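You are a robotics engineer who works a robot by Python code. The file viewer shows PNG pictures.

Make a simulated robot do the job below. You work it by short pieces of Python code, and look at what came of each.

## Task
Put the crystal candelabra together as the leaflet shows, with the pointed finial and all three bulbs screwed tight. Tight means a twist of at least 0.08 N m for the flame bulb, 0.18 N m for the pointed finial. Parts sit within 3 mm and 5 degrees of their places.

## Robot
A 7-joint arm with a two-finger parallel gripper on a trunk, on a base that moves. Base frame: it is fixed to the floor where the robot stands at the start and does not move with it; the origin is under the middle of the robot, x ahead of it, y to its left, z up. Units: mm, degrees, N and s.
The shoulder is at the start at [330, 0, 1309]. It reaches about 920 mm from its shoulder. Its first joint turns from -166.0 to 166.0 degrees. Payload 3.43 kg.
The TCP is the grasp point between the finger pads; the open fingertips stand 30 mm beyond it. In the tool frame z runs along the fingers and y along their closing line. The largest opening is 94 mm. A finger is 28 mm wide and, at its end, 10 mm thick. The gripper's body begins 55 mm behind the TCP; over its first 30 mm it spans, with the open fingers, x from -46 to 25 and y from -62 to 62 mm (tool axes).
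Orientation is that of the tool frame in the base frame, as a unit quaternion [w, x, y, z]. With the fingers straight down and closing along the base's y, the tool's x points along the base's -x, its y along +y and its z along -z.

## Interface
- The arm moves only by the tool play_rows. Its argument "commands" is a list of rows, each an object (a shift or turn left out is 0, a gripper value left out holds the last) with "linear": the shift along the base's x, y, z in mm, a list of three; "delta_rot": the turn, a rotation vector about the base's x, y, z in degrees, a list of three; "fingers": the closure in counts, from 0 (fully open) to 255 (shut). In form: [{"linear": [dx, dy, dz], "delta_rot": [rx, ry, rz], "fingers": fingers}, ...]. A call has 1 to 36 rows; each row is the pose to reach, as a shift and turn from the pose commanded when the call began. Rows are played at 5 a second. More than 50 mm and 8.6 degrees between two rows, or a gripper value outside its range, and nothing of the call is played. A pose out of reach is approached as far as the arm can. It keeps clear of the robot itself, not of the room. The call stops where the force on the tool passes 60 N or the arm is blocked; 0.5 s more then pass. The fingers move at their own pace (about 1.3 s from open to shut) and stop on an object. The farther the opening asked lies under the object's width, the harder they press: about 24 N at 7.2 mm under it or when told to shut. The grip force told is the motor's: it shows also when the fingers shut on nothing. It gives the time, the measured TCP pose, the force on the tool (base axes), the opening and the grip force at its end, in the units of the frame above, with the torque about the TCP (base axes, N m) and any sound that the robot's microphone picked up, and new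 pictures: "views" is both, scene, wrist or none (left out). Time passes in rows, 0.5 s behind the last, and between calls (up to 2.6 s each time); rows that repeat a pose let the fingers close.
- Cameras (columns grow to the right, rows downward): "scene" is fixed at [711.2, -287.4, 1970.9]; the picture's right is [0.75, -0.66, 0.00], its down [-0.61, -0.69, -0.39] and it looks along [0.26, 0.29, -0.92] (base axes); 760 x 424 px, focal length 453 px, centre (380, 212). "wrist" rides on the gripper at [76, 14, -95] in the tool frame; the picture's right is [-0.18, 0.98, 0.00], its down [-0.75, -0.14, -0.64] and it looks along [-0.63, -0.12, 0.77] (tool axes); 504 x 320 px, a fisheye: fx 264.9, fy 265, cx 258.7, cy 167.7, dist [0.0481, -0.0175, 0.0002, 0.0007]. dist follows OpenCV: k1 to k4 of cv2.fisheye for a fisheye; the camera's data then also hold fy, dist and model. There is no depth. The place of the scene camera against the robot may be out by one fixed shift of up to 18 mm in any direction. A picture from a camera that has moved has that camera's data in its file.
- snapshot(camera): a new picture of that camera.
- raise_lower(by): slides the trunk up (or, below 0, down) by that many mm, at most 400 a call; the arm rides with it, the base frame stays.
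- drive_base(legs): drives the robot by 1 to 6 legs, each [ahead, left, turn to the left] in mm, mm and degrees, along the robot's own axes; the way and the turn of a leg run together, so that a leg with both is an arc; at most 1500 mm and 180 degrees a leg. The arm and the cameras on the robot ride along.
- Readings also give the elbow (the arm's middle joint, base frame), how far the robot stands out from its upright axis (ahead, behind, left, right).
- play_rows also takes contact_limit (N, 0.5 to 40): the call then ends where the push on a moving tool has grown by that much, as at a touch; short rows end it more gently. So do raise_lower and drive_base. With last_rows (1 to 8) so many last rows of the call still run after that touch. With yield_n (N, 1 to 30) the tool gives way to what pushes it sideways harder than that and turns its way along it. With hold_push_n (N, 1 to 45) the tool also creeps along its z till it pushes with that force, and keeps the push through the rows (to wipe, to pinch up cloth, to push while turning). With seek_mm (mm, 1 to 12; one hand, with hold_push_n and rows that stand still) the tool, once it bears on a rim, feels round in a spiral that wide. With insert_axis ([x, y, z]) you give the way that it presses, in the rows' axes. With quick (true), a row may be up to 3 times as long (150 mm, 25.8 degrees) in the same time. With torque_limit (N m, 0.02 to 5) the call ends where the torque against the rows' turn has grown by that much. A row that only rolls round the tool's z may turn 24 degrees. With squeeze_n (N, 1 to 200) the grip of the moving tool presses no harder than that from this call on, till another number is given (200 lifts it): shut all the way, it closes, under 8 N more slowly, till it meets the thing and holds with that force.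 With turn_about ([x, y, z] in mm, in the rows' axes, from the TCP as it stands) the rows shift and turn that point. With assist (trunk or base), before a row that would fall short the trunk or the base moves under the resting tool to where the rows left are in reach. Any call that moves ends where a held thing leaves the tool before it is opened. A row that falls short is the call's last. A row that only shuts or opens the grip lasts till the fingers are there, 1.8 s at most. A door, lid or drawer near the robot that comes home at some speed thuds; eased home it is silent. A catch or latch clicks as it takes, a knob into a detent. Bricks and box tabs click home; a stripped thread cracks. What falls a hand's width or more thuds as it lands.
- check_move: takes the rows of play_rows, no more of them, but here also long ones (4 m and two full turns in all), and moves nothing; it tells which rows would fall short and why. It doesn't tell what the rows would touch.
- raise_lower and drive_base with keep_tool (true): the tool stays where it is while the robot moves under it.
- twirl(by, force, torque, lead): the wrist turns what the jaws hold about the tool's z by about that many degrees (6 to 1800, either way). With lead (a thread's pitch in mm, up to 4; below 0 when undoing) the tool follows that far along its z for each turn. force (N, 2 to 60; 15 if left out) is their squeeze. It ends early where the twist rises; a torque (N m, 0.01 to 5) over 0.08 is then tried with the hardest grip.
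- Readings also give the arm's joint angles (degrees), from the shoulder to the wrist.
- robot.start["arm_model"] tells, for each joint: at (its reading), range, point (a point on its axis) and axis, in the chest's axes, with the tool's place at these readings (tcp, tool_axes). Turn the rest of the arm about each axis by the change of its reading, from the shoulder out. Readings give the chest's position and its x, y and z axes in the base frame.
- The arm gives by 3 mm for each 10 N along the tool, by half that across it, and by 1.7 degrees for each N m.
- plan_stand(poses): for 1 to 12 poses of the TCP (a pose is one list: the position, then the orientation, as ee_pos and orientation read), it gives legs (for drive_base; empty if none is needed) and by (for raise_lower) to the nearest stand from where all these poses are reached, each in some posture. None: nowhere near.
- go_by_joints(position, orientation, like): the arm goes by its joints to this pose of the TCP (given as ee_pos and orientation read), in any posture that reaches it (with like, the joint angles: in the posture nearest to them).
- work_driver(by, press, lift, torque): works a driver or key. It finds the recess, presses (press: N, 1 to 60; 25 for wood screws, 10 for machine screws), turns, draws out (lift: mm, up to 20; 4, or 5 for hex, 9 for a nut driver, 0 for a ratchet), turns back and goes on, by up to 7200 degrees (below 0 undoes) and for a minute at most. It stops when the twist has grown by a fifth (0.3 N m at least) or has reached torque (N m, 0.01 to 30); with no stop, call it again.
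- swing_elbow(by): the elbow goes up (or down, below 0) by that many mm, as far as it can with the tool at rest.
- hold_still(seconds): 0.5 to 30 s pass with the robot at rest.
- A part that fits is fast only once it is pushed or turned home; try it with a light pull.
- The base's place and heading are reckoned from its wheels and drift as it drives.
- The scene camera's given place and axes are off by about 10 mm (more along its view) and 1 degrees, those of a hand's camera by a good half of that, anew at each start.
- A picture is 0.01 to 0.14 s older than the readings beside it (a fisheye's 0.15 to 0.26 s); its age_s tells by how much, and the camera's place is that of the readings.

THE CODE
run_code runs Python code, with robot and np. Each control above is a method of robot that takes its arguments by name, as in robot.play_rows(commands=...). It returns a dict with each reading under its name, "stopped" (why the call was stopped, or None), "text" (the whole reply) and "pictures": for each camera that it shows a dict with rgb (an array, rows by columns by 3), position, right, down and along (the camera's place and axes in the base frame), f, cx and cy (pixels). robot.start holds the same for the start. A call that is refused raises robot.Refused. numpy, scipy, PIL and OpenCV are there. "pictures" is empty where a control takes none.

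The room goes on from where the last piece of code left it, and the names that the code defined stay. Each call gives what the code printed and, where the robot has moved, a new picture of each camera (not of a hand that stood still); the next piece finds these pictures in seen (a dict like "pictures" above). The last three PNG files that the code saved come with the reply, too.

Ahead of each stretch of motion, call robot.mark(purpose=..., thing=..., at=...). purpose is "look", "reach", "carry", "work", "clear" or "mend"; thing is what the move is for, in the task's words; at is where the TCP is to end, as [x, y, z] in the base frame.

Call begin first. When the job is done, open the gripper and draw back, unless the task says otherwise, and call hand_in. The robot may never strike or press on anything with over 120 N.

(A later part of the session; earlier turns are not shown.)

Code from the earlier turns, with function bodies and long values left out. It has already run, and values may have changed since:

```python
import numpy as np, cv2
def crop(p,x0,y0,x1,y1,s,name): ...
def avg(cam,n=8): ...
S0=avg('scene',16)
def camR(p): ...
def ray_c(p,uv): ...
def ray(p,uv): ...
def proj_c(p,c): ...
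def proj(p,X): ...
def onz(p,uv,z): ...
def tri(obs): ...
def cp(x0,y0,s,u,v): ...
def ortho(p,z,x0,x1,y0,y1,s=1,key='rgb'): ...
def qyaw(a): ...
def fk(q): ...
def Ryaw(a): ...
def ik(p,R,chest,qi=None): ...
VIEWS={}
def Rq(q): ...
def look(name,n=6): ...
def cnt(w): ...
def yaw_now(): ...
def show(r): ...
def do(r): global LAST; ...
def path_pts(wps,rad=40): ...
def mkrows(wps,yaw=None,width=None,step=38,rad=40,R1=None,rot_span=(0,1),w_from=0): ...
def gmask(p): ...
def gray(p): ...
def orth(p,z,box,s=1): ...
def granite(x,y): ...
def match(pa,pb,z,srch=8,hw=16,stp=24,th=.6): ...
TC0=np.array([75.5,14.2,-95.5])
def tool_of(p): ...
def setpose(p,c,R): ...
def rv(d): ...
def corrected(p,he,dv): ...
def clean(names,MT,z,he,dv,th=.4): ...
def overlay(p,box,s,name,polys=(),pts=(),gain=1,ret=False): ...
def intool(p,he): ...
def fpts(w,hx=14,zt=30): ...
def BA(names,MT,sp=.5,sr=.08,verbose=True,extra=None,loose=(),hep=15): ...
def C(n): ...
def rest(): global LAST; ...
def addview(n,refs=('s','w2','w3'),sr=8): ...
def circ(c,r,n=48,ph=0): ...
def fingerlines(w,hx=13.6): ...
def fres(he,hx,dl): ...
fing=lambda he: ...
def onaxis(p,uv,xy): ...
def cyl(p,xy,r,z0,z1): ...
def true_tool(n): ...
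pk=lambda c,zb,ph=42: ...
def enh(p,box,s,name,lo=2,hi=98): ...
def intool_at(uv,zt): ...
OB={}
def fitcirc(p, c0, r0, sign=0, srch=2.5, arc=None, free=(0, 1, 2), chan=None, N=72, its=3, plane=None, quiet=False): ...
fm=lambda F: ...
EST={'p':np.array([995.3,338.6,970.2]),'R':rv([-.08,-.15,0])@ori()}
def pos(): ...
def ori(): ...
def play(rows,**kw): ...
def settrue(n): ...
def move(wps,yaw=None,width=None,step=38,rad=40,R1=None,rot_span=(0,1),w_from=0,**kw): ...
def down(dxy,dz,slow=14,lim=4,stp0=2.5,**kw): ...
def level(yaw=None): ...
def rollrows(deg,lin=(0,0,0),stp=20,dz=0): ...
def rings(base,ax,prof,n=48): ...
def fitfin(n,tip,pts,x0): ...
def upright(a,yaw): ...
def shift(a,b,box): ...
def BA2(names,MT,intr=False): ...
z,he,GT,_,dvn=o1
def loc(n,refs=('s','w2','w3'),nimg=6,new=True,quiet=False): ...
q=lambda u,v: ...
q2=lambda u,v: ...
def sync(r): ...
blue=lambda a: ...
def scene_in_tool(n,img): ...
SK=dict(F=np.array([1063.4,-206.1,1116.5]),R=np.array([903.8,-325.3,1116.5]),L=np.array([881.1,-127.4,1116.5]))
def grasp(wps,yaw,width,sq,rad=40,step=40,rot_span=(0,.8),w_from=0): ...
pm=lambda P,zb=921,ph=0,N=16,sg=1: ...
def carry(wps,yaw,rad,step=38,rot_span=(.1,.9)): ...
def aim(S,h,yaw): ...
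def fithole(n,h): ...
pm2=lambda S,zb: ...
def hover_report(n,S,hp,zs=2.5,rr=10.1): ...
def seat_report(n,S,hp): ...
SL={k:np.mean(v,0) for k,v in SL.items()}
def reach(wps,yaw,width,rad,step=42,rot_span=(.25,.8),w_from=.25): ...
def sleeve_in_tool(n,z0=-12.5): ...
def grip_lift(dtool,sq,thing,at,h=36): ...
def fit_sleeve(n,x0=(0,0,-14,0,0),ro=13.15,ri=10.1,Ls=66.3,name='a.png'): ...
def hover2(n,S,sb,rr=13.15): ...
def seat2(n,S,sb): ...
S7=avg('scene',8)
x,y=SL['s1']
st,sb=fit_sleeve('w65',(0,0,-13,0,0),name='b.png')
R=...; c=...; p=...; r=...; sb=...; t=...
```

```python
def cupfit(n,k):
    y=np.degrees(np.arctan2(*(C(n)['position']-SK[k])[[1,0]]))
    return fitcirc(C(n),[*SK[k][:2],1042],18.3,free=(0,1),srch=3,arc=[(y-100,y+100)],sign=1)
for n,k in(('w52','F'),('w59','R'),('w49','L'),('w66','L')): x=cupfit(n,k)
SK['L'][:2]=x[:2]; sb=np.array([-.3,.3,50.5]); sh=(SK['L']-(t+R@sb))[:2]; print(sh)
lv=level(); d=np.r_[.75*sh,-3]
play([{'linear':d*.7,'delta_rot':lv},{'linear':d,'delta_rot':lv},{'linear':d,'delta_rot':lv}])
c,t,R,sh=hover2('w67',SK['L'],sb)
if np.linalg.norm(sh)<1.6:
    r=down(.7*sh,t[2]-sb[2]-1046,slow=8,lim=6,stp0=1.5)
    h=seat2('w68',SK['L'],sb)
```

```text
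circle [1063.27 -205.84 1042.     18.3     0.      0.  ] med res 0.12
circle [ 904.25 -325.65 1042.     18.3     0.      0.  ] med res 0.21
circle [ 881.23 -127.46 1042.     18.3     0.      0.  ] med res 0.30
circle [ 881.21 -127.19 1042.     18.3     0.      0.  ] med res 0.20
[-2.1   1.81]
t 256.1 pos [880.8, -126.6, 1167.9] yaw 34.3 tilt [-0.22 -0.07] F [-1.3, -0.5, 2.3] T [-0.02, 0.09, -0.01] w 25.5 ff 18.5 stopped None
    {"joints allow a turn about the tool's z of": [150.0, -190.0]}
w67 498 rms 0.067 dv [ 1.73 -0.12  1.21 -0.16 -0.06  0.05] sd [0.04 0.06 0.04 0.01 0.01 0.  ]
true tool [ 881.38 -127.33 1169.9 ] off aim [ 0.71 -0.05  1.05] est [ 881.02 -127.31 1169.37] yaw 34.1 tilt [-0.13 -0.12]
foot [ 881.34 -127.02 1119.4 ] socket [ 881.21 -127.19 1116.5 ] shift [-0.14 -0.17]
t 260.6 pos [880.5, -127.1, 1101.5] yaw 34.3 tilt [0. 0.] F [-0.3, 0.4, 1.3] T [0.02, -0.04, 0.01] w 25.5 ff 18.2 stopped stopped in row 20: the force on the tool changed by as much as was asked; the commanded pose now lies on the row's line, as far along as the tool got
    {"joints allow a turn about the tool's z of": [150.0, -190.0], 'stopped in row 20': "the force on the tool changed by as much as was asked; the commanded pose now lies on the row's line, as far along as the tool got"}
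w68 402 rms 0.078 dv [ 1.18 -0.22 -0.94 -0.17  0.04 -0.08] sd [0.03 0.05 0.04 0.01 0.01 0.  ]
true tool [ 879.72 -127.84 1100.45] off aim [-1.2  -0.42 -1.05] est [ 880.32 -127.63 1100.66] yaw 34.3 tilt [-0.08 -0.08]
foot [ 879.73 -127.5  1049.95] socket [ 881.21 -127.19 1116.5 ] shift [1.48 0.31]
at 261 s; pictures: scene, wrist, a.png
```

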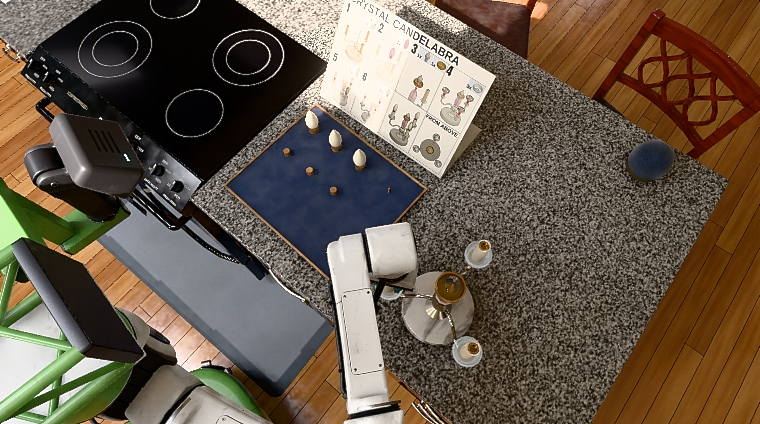

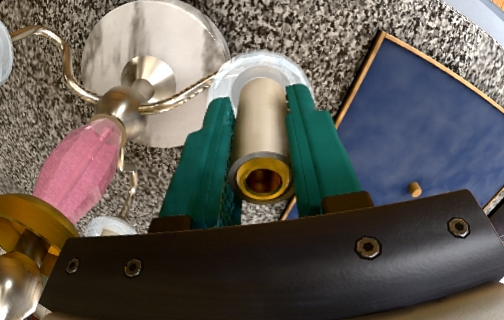

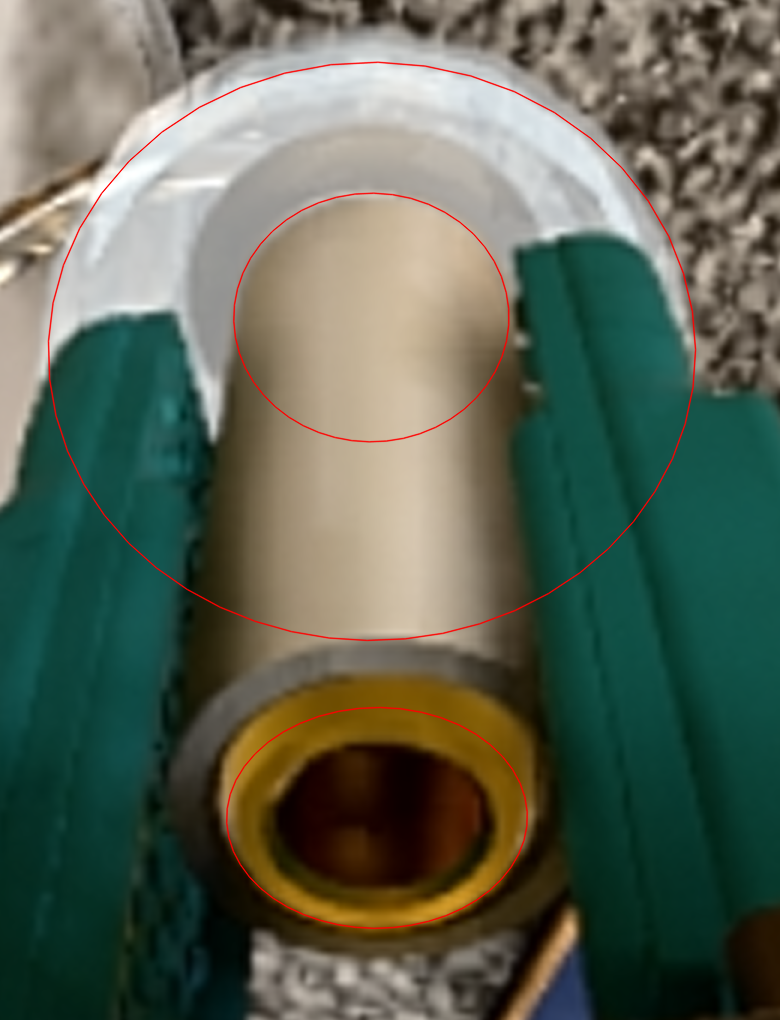

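```python
robot.mark(purpose='clear',thing='candle sleeve',at=[880,-128,1165])
play([{'fingers':cnt(52)}]); c=loc('w69')
loc('w8',new=False,quiet=True,refs=('s','w3','w4'))
def profile(n,xy,thr=.5,zs=np.arange(938,1009,3.)):
    p=C(n); im=p['f32']; m=((im[...,0]>im[...,2]*.95)&(im[...,2]>im[...,0]*.55)&(im[...,0]>70)).astype(np.float32)
    out=[]
    for zz in zs:
        r=0
        while r<25:
            uv=proj(p,circ([xy[0],xy[1],zz],r+.2)).astype(np.float32)
            if cv2.remap(m,uv[:,:1].copy(),uv[:,1:].copy(),cv2.INTER_LINEAR).min()<thr: break
            r+=.2
        out.append((int(zz),round(r,1)))
    return out
print(OB['b3'],OB['b2'],OB['b1'])
print(profile('w6',OB['b3'])); print(profile('w19',OB['b3'])); print(profile('w6',OB['b2']))
BP=[(921,14),(937,14),(946,8),(955,15),(967,17.3),(978,15.5),(990,10.5),(1005,1.5)]
bm=lambda B:[circ([B[0],B[1],h],r) for h,r in BP]
overlay(C('w6'),(335,80,504,210),7,'a.png',bm(OB['b3'])+bm(OB['b2'])+bm(OB['b1']))
overlay(C('w19'),(45,110,335,245),4,'b.png',bm(OB['b3'])+bm(OB['b1']))
overlay(VIEWS['w64'],(0,135,150,245),7,'c.png')
```

```text
t 261.4 pos [880.7, -127.1, 1101.1] yaw 34.3 tilt [-0.03  0.11] F [-0.1, -0.1, -0.8] T [0.02, -0.02, 0.04] w 51.7 ff 0.0 stopped None
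    {'mean force': [-0.22, -0.27, 0.5], "joints allow a turn about the tool's z of": [150.0, -190.0]}
w69 388 rms 0.080 dv [ 1.23 -0.23 -0.93 -0.19  0.06 -0.08] sd [0.03 0.05 0.04 0.01 0.01 0.  ]
true tool [ 879.94 -127.74 1100.05] off aim [-0.38 -0.1  -0.61] est [ 880.13 -127.68 1100.35] yaw 34.2 tilt [-0.11 -0.1 ]
[1065.38  176.41 1005.36] [1056.72  261.   1005.73] [1047.68  345.66 1004.8 ]
[(938, 7.6), (941, 9.6), (944, 11.6), (947, 13.4), (950, 14.2), (953, 15.0), (956, 16.0), (959, 16.2), (962, 16.0), (965, 15.8), (968, 15.4), (971, 14.6), (974, 13.8), (977, 13.6), (980, 12.8), (983, 11.8), (986, 10.8), (989, 9.8), (992, 8.6), (995, 7.4), (998, 5.6), (1001, 4.2), (1004, 2.8), (1007, 0.8)]
[(938, 6.4), (941, 8.6), (944, 11.0), (947, 13.0), (950, 13.6), (953, 14.8), (956, 15.4), (959, 16.0), (962, 15.6), (965, 15.8), (968, 15.6), (971, 15.2), (974, 14.4), (977, 13.8), (980, 13.2), (983, 12.4), (986, 11.4), (989, 10.0), (992, 8.6), (995, 7.2), (998, 6.4), (1001, 4.8), (1004, 3.8), (1007, 4.6)]
[(938, 5.4), (941, 8.4), (944, 11.2), (947, 13.4), (950, 14.2), (953, 15.4), (956, 15.8), (959, 16.2), (962, 16.0), (965, 16.0), (968, 15.6), (971, 15.0), (974, 14.2), (977, 13.2), (980, 12.8), (983, 12.0), (986, 10.6), (989, 9.8), (992, 8.6), (995, 7.2), (998, 5.6), (1001, 3.6), (1004, 2.2), (1007, 0)]
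at 261 s; pictures: scene, wrist, a.png, b.png, c.png
```

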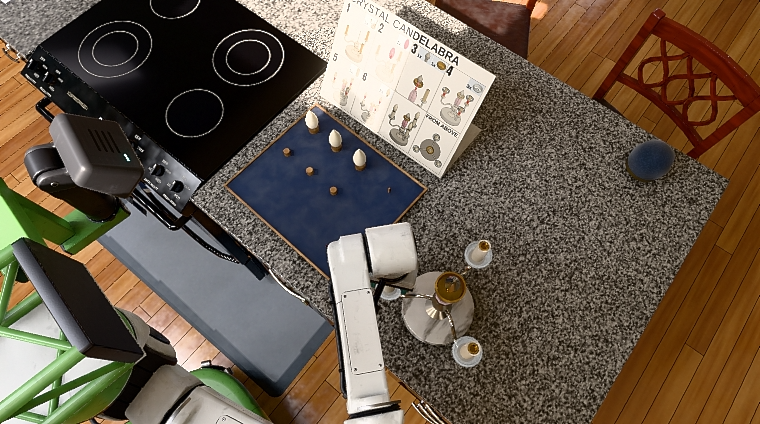

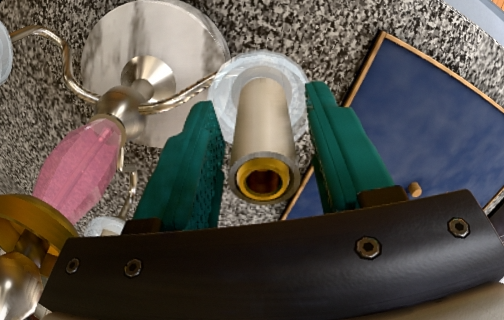

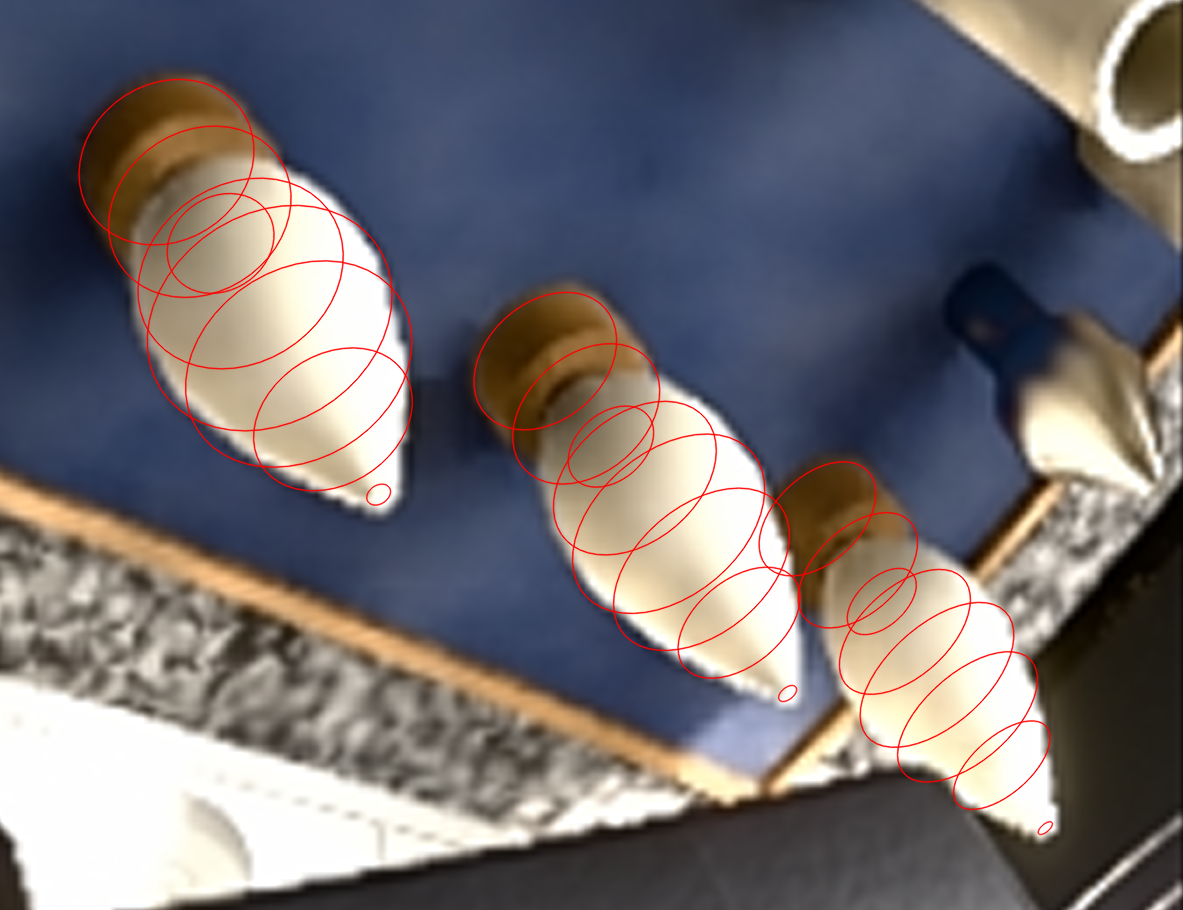

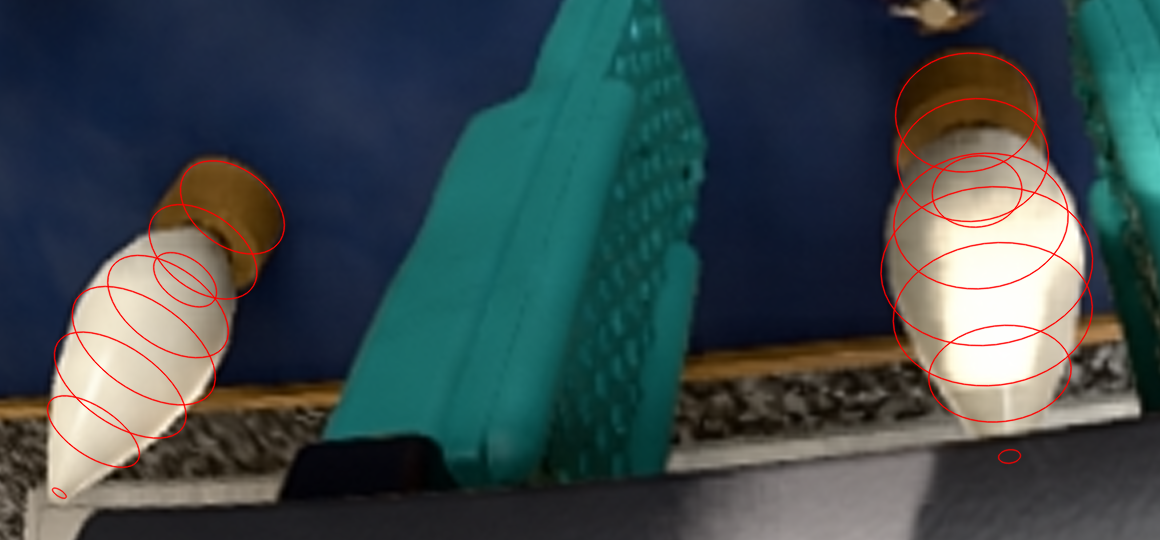

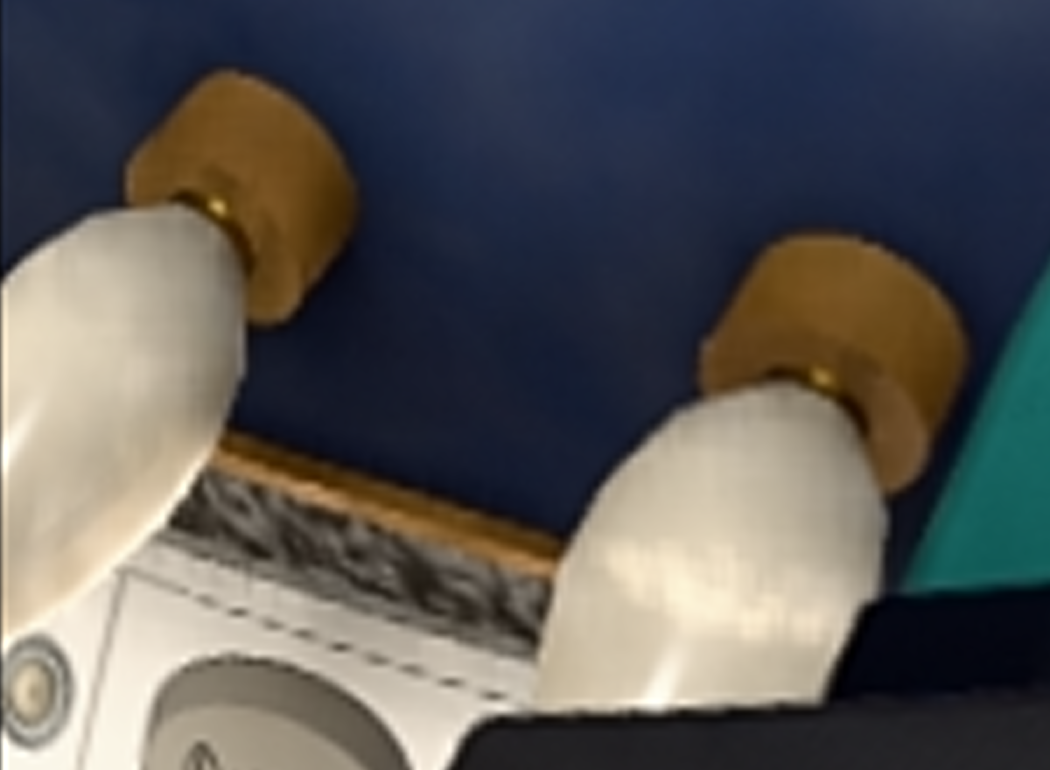

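```python
BL=dict(b3=[1065.5,176.6],b2=[1056.6,260.9],b1=[1047.5,345.4])
BP=[(0,5.7),(16.5,5.7),(19.5,8.6),(25.5,13.2),(34.5,15.8),(40.5,16),(46.5,15.5),(55.5,13.6),(64.5,10.8),(73.5,7.2),(84,1.6)]
UP=np.array([0,0,1.])
x,y=BL['b3']; p=pos()
robot.mark(purpose='reach',thing='flame bulb',at=[x,y,968])
r=reach([[p[0],p[1],1190],[1040,130,1165],[x,y,1085],[x,y,968.5]],100,52,[32,80,35],step=38); print(r['elbow'])
c=loc('w70',('s','w3','w6')); t,R=true_tool('w70')
def bulbmask(p):
    im=p['f32']; return ((im[...,0]>im[...,2]*.95)&(im[...,0]>im[...,1]*.93)&(im[...,0]>25)).astype(np.float32)
overlay(c,(190,55,340,235),6,'a.png',rings(np.array([x,y,921.5]),UP,BP),gain=1.3)
overlay(c,(190,55,340,235),6,'b.png',gain=1.3)
print(R.T@(np.array([x,y,961])-t))
```

```text
t 265.5 pos [1064.9, 176.3, 966.1] yaw 99.8 tilt [-0.09  0.07] F [0.1, 0.7, 0.4] T [0.01, -0.01, 0.02] w 51.7 ff 0.1 stopped None
    {"joints allow a turn about the tool's z of": [210.0, -130.0]}
[840.8, -76.2, 1239.0]
no matches
w70 using the reading
true tool [1064.66  175.4   966.41] off aim [-0.84 -1.2  -2.09] est [1065.33  176.36  968.08] yaw 100.0 tilt [-0.12 -0.16]
[-1.05 -1.04  5.41]
at 266 s; pictures: scene, wrist, a.png, b.png
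```

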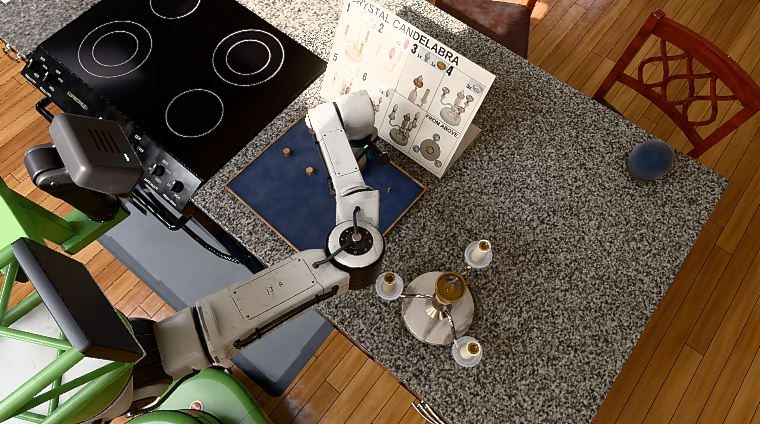

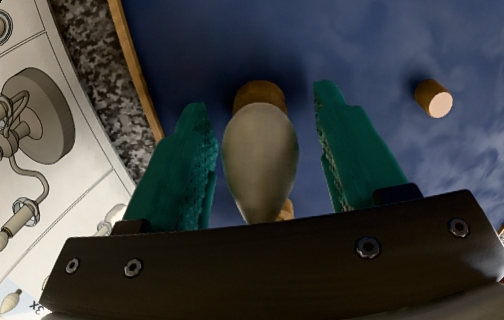

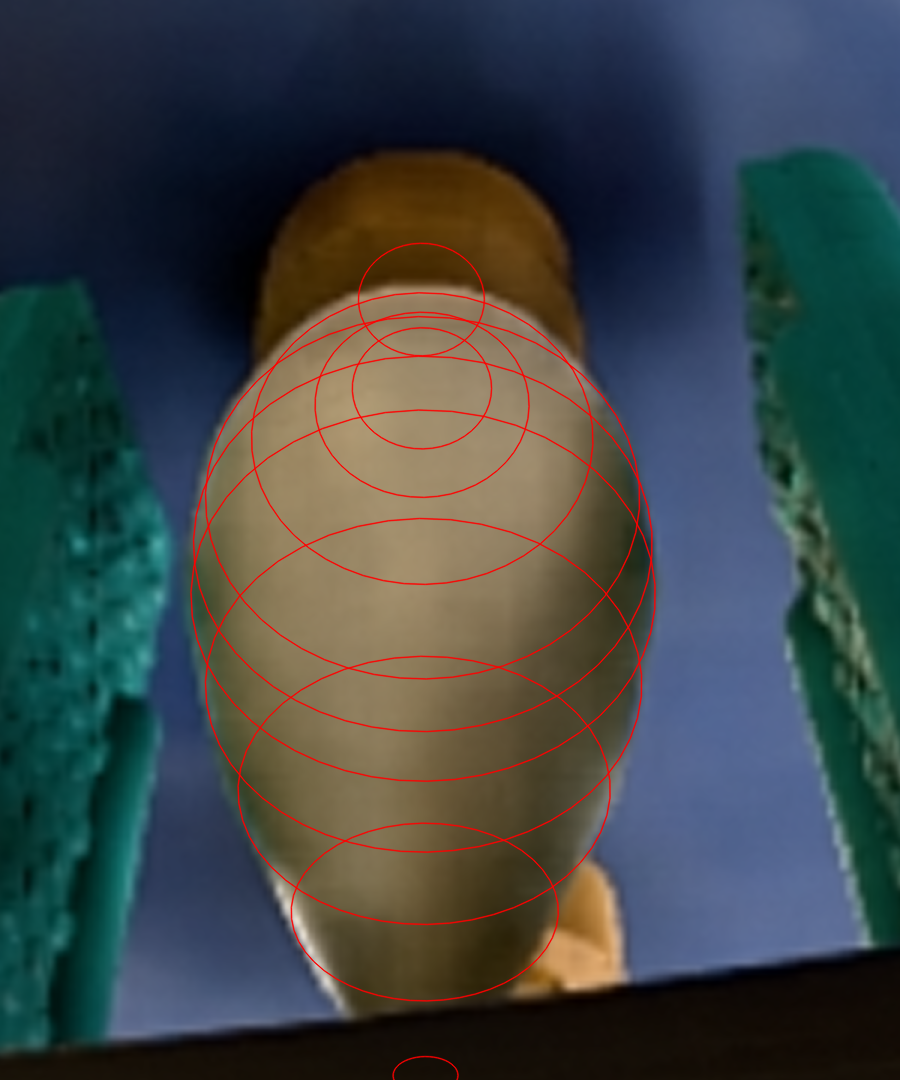

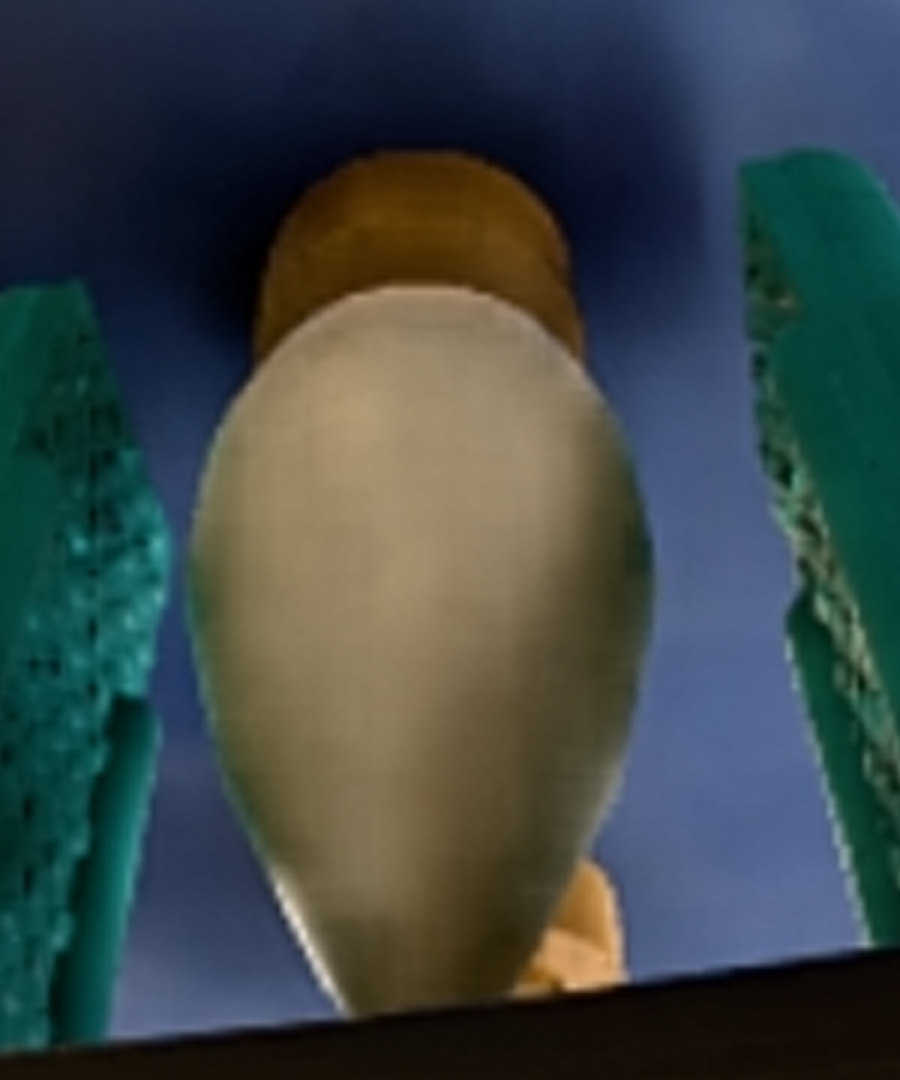

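```python
EST['p']=np.array([1064.8,175.8,966.8])
r=grip_lift([-.6,-.8,-.6],20,'flame bulb',[*SK['F'][:2],1150],h=22)
look('w71'); ct=intool(VIEWS['w71'],he)
overlay(ct,(190,55,340,235),6,'a.png',rings(np.array([0,0,45.7]),-UP,BP),gain=1.6)
overlay(ct,(190,55,340,235),6,'b.png',gain=1.6)
```

```text
t 267.0 pos [1066.7, 176.7, 969.8] yaw 99.8 tilt [-0.09  0.07] F [0.0, 0.0, 2.0] T [0.0, 0.02, 0.01] w 31.1 ff 18.9 stopped None
    {"joints allow a turn about the tool's z of": [210.0, -130.0]}
t 268.7 pos [1066.0, 176.5, 991.2] yaw 100.0 tilt [-0.09  0.07] F [0.0, -0.6, -0.5] T [-0.03, -0.04, 0.01] w 31.1 ff 19.2 stopped None
    {"joints allow a turn about the tool's z of": [210.0, -130.0]}
at 269 s; pictures: scene, wrist, a.png, b.png
```

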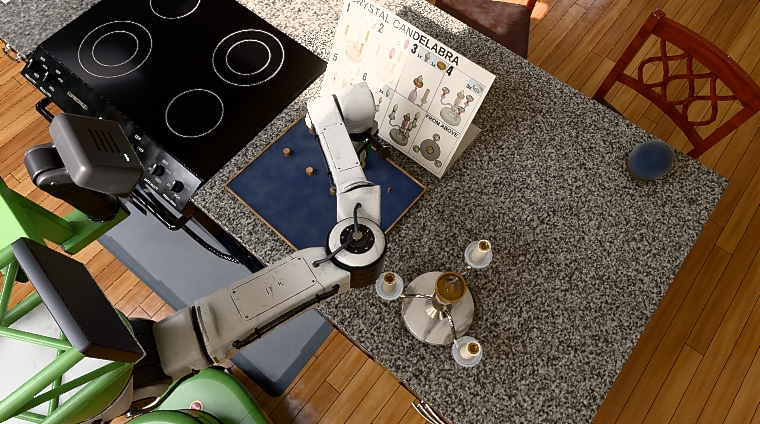

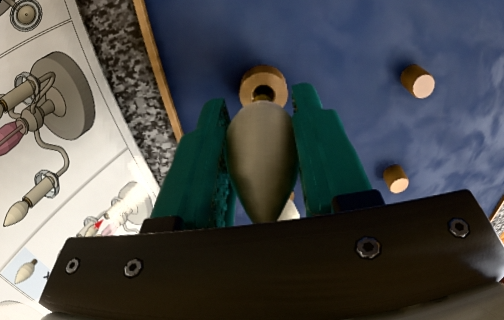

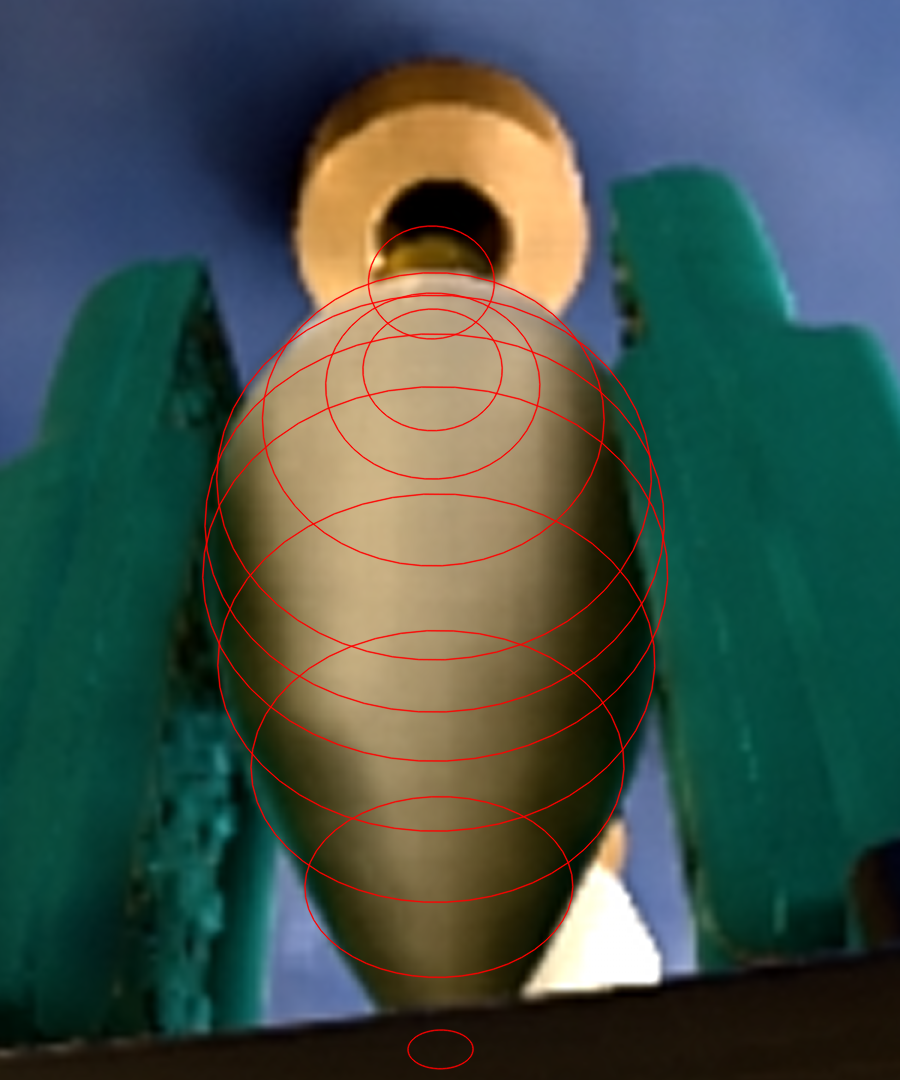

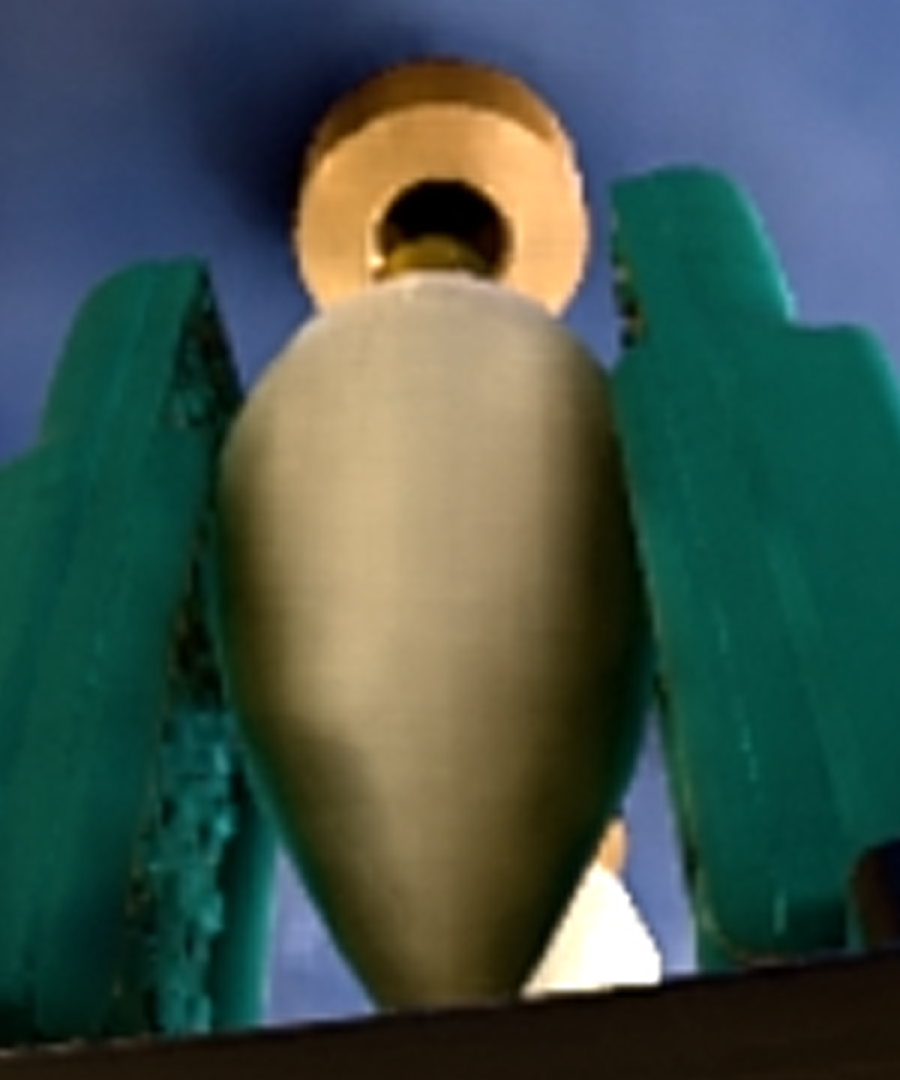

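```python
print(EST, pos(), yaw_now(), SK, BL, BP)
```

```text
{'p': array([1065.48,  176.53,  989.4 ]), 'R': array([[ 0.17, -0.98, -0.  ],
       [-0.98, -0.17, -0.  ],
       [ 0.  ,  0.  , -1.  ]]), 'K': array([0.5, 0.5, 0.5])} [1065.48  176.53  989.4 ] 99.97702859105507 {'F': array([1063.4, -206.1, 1116.5]), 'R': array([ 904.3, -325.5, 1116.5]), 'L': array([ 881.21, -127.19, 1116.5 ])} {'b3': [1065.5, 176.6], 'b2': [1056.6, 260.9], 'b1': [1047.5, 345.4]} [(0, 5.7), (16.5, 5.7), (19.5, 8.6), (25.5, 13.2), (34.5, 15.8), (40.5, 16), (46.5, 15.5), (55.5, 13.6), (64.5, 10.8), (73.5, 7.2), (84, 1.6)]
at 269 s; pictures: none, as the robot has not moved
```

```python
hb=np.array([-0.3,0.3,46.5])
xy=aim(SK['F'],hb,120)
robot.mark(purpose='carry',thing='flame bulb',at=[float(xy[0]),float(xy[1]),1158.])
p0=pos()
r=carry([[p0[0],p0[1],1075],[1064,-40,1188],[xy[0],xy[1],1188],[xy[0],xy[1],1169]],120,[50,80,17])
c=loc('w72'); t,R=true_tool('w72'); h=t+R@hb; print('foot',h,'shift',(SK['F']-h)[:2])
overlay(c,(190,45,340,235),6,'a.png',rings(h,-R[:,2],BP)+[circ(SK['F'],9),circ([*SK['F'][:2],1114.5],13.15),circ([*SK['F'][:2],1058.5],29)])
```

```text
t 272.2 pos [1065.7, -205.8, 1171.3] yaw 119.9 tilt [-0.04  0.16] F [-0.1, -0.3, 0.3] T [0.01, -0.01, -0.01] w 31.1 ff 18.7 stopped None
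    {"joints allow a turn about the tool's z of": [260.0, -80.0]}
w72 374 rms 0.055 dv [ 0.32 -0.05  6.21 -0.11  0.38  0.08] sd [0.1  0.11 0.13 0.02 0.02 0.01]
w72 using the reading
true tool [1065.41 -206.49 1169.  ] off aim [ 1.6  -0.28  0.  ] est [1064.13 -206.27 1169.  ] yaw 120.0 tilt [-0.03  0.1 ]
foot [1064.97 -206.3  1122.5 ] shift [-1.57  0.2 ]
at 272 s; pictures: scene, wrist, a.png
```

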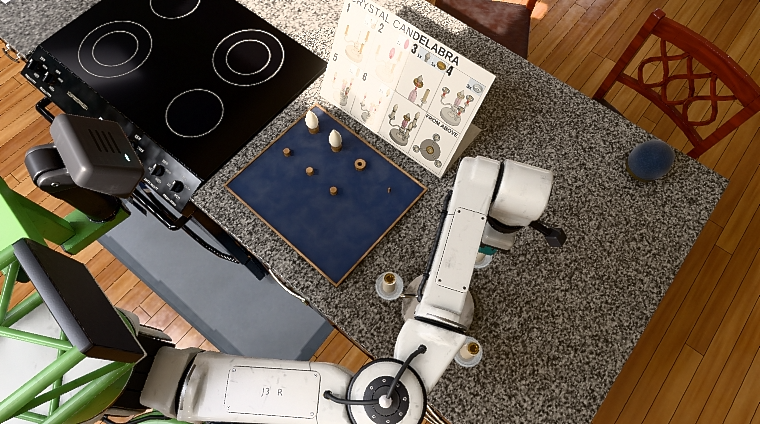

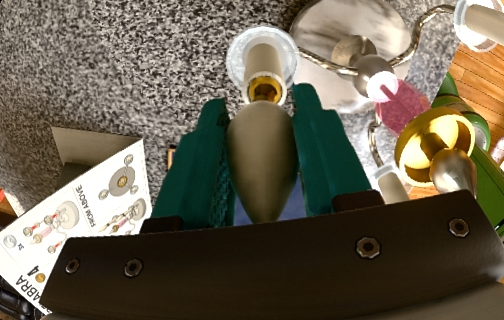

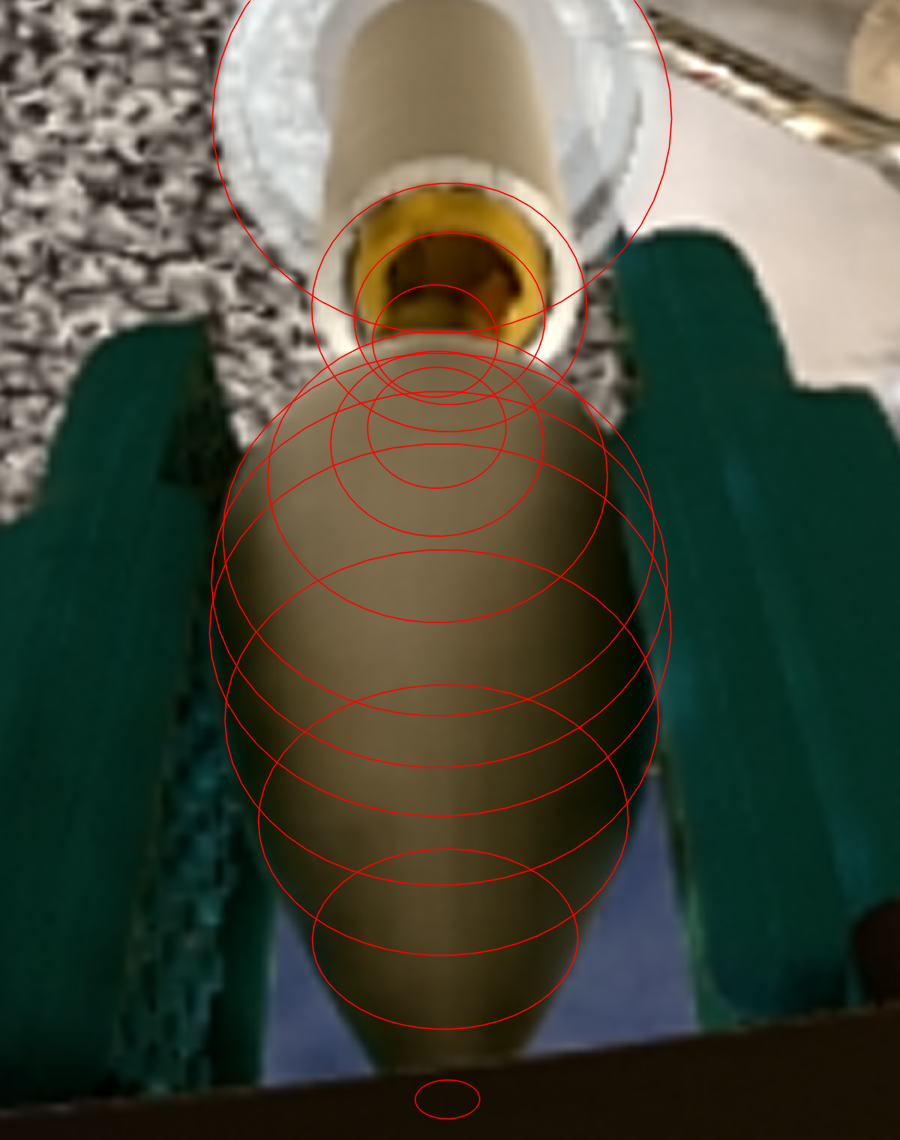

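```python
def hoverb(n,k,hb,box=(200,20,330,150)):
    c=loc(n); t,R=true_tool(n); h=t+R@hb; S=SK[k]; print('foot',h,'shift',(S-h)[:2], 'reading',VIEWS[n]['snap'].get('ee_pos'), VIEWS[n].get('age_s'))
    overlay(c,box,7,'a.png',rings(h,-R[:,2],BP)+[circ(S,9),circ([*S[:2],1114.5],13.15),circ([*S[:2],1058.5],29)])
    return (S-h)[:2],h
sh,h=hoverb('w73','F',hb); print(VIEWS['w73']['snap'])
```

```text
w73 374 rms 0.055 dv [ 0.32 -0.05  6.21 -0.11  0.38  0.08] sd [0.1  0.11 0.13 0.02 0.02 0.01]
w73 using the reading
true tool [1065.41 -206.49 1169.  ] off aim [ 1.28 -0.22  0.  ] est [1064.13 -206.27 1169.  ] yaw 120.0 tilt [-0.03  0.1 ]
foot [1064.97 -206.3  1122.5 ] shift [-1.57  0.2 ] reading None 0.214
{'stopped': None, 'text': 'taken', 'taken': ''}
at 272 s; pictures: a.png
```

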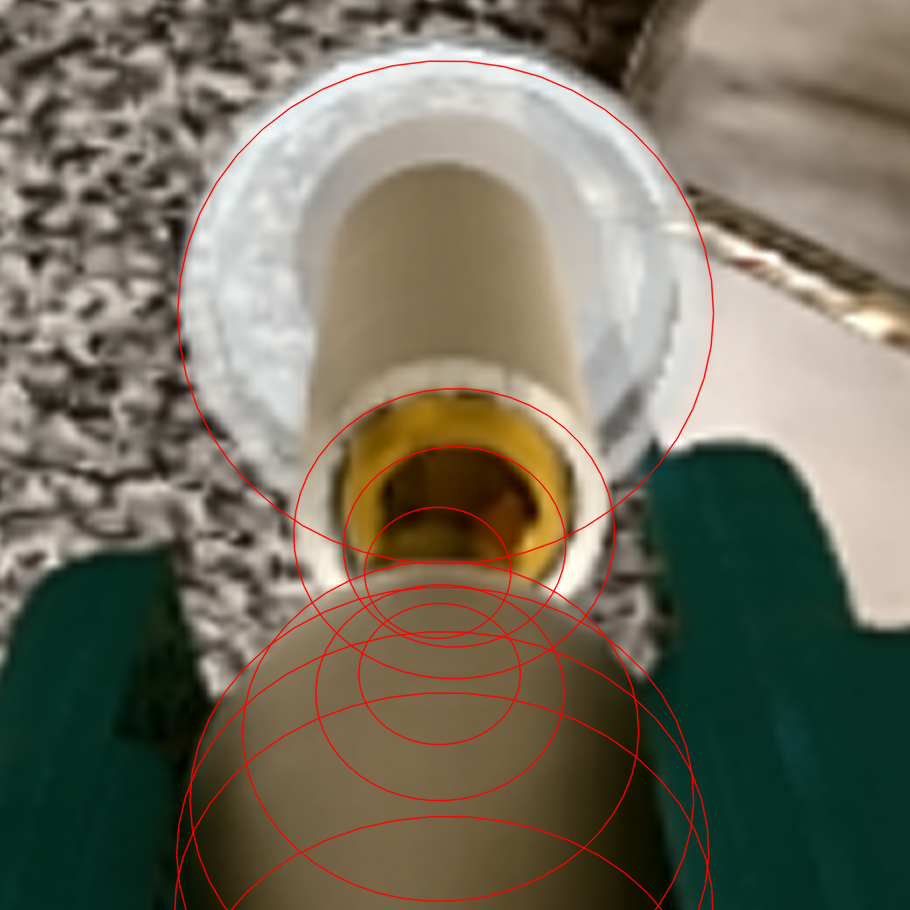

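```python
r=do(robot.hold_still(seconds=0.5)); sh,h=hoverb('w74','F',hb)
```

```text
t 272.7 pos [1065.5, -205.6, 1171.4] yaw 119.7 tilt [-0.04  0.16] F [-0.4, -0.1, -0.3] T [0.02, -0.03, -0.03] w 31.1 ff 18.7 stopped None
    {'mean force': [0.09, -0.13, -0.24]}
w74 401 rms 0.090 dv [-0.37 -0.8  -0.47 -0.05  0.05 -0.  ] sd [0.07 0.09 0.04 0.02 0.01 0.  ]
true tool [1064.79 -207.08 1168.63] off aim [ 0.66 -0.81 -0.37] est [1064.13 -206.27 1169.  ] yaw 120.0 tilt [0.06 0.14]
foot [1064.43 -206.85 1122.13] shift [-1.03  0.75] reading None 0.225
at 273 s; pictures: scene, wrist, a.png
```

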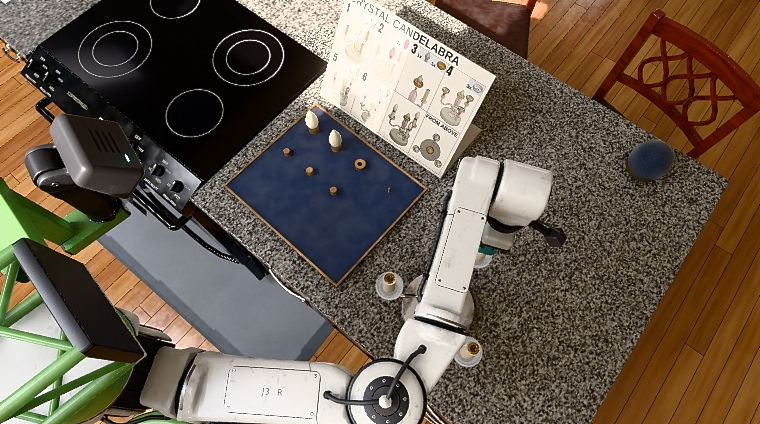

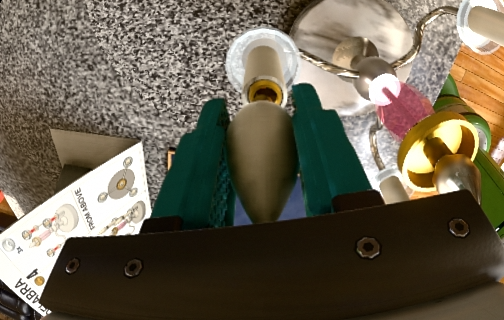

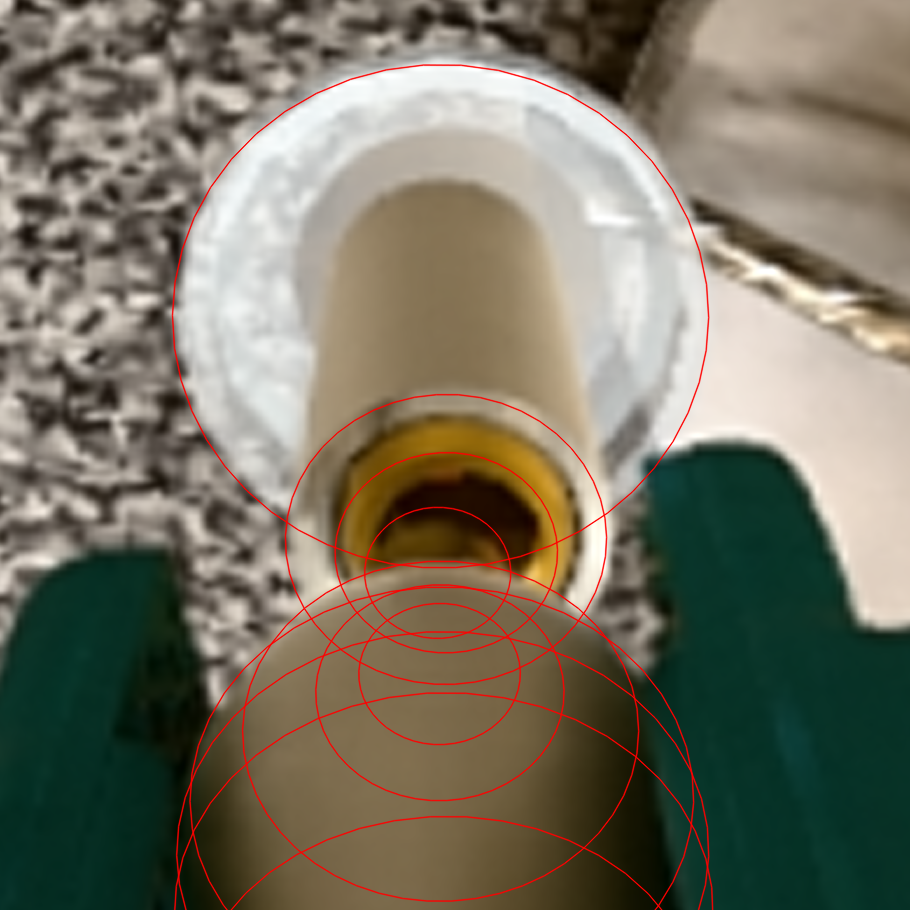

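```python
r=down([-1.45,0.15],20,slow=20,lim=3.5,stp0=2)
print(r['text'][:900])
sh,h=hoverb('w75','F',hb)
```

```text
t 274.6 pos [1063.2, -206.1, 1159.8] yaw 120.0 tilt [ 0. -0.] F [-0.3, -0.3, -0.8] T [-0.05, -0.01, 0.02] w 31.1 ff 18.9 stopped stopped in row 7: the force on the tool changed by as much as was asked; the commanded pose now lies on the row's line, as far along as the tool got
    {"joints allow a turn about the tool's z of": [260.0, -80.0], 'stopped in row 7': "the force on the tool changed by as much as was asked; the commanded pose now lies on the row's line, as far along as the tool got"}
t: 274.6
ee_pos: [1063.2, -206.1, 1159.8]
orientation: [0.0, 0.866, -0.5, 0.0]
force: [-0.3, -0.3, -0.8]
torque: [-0.05, -0.01, 0.02]
gripper_width: 31.1
finger_force: 18.9
joint angles: [54.8, 93.0, -85.3, 84.6, 92.7, -94.9, -90.0]
elbow: [726.7, -284.1, 1334.2]
joints allow a turn about the tool's z of: [260.0, -80.0]
trunk travel left (down, up): [-508.0, 102.0]
robot x, y, heading: [157.4, 0.7, -0.1]
stands out: [963.0, 450.0, 290.0, 350.0]
chest position: [485.5, -0.1, 1312.0]
chest axes: [[1.0, -0.0018, -0.0002], [0.0018, 1.0, 0.0001], [0.0002, -0.0001, 1.0]]
stopped in row 7: the force on the tool changed by as much as was asked; the commanded pose now lies on the row's line, as far along as the tool got
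w75 407 rms 0.093 dv [-1.32 -0.92 -0.81 -0.07  0.16  0.11] sd [0.06 0.08 0.03 0.02 0.01 0.  ]
true tool [1063.15 -207.63 1158.11] off aim [ 0.47 -1.51 -1.69] est [1062.91 -206.87 1158.45] yaw 119.9 tilt [-0.06  0.14]
foot [1062.69 -207.4  1111.61] shift [0.71 1.3 ] reading None 0.24
at 275 s; pictures: scene, wrist, a.png
```

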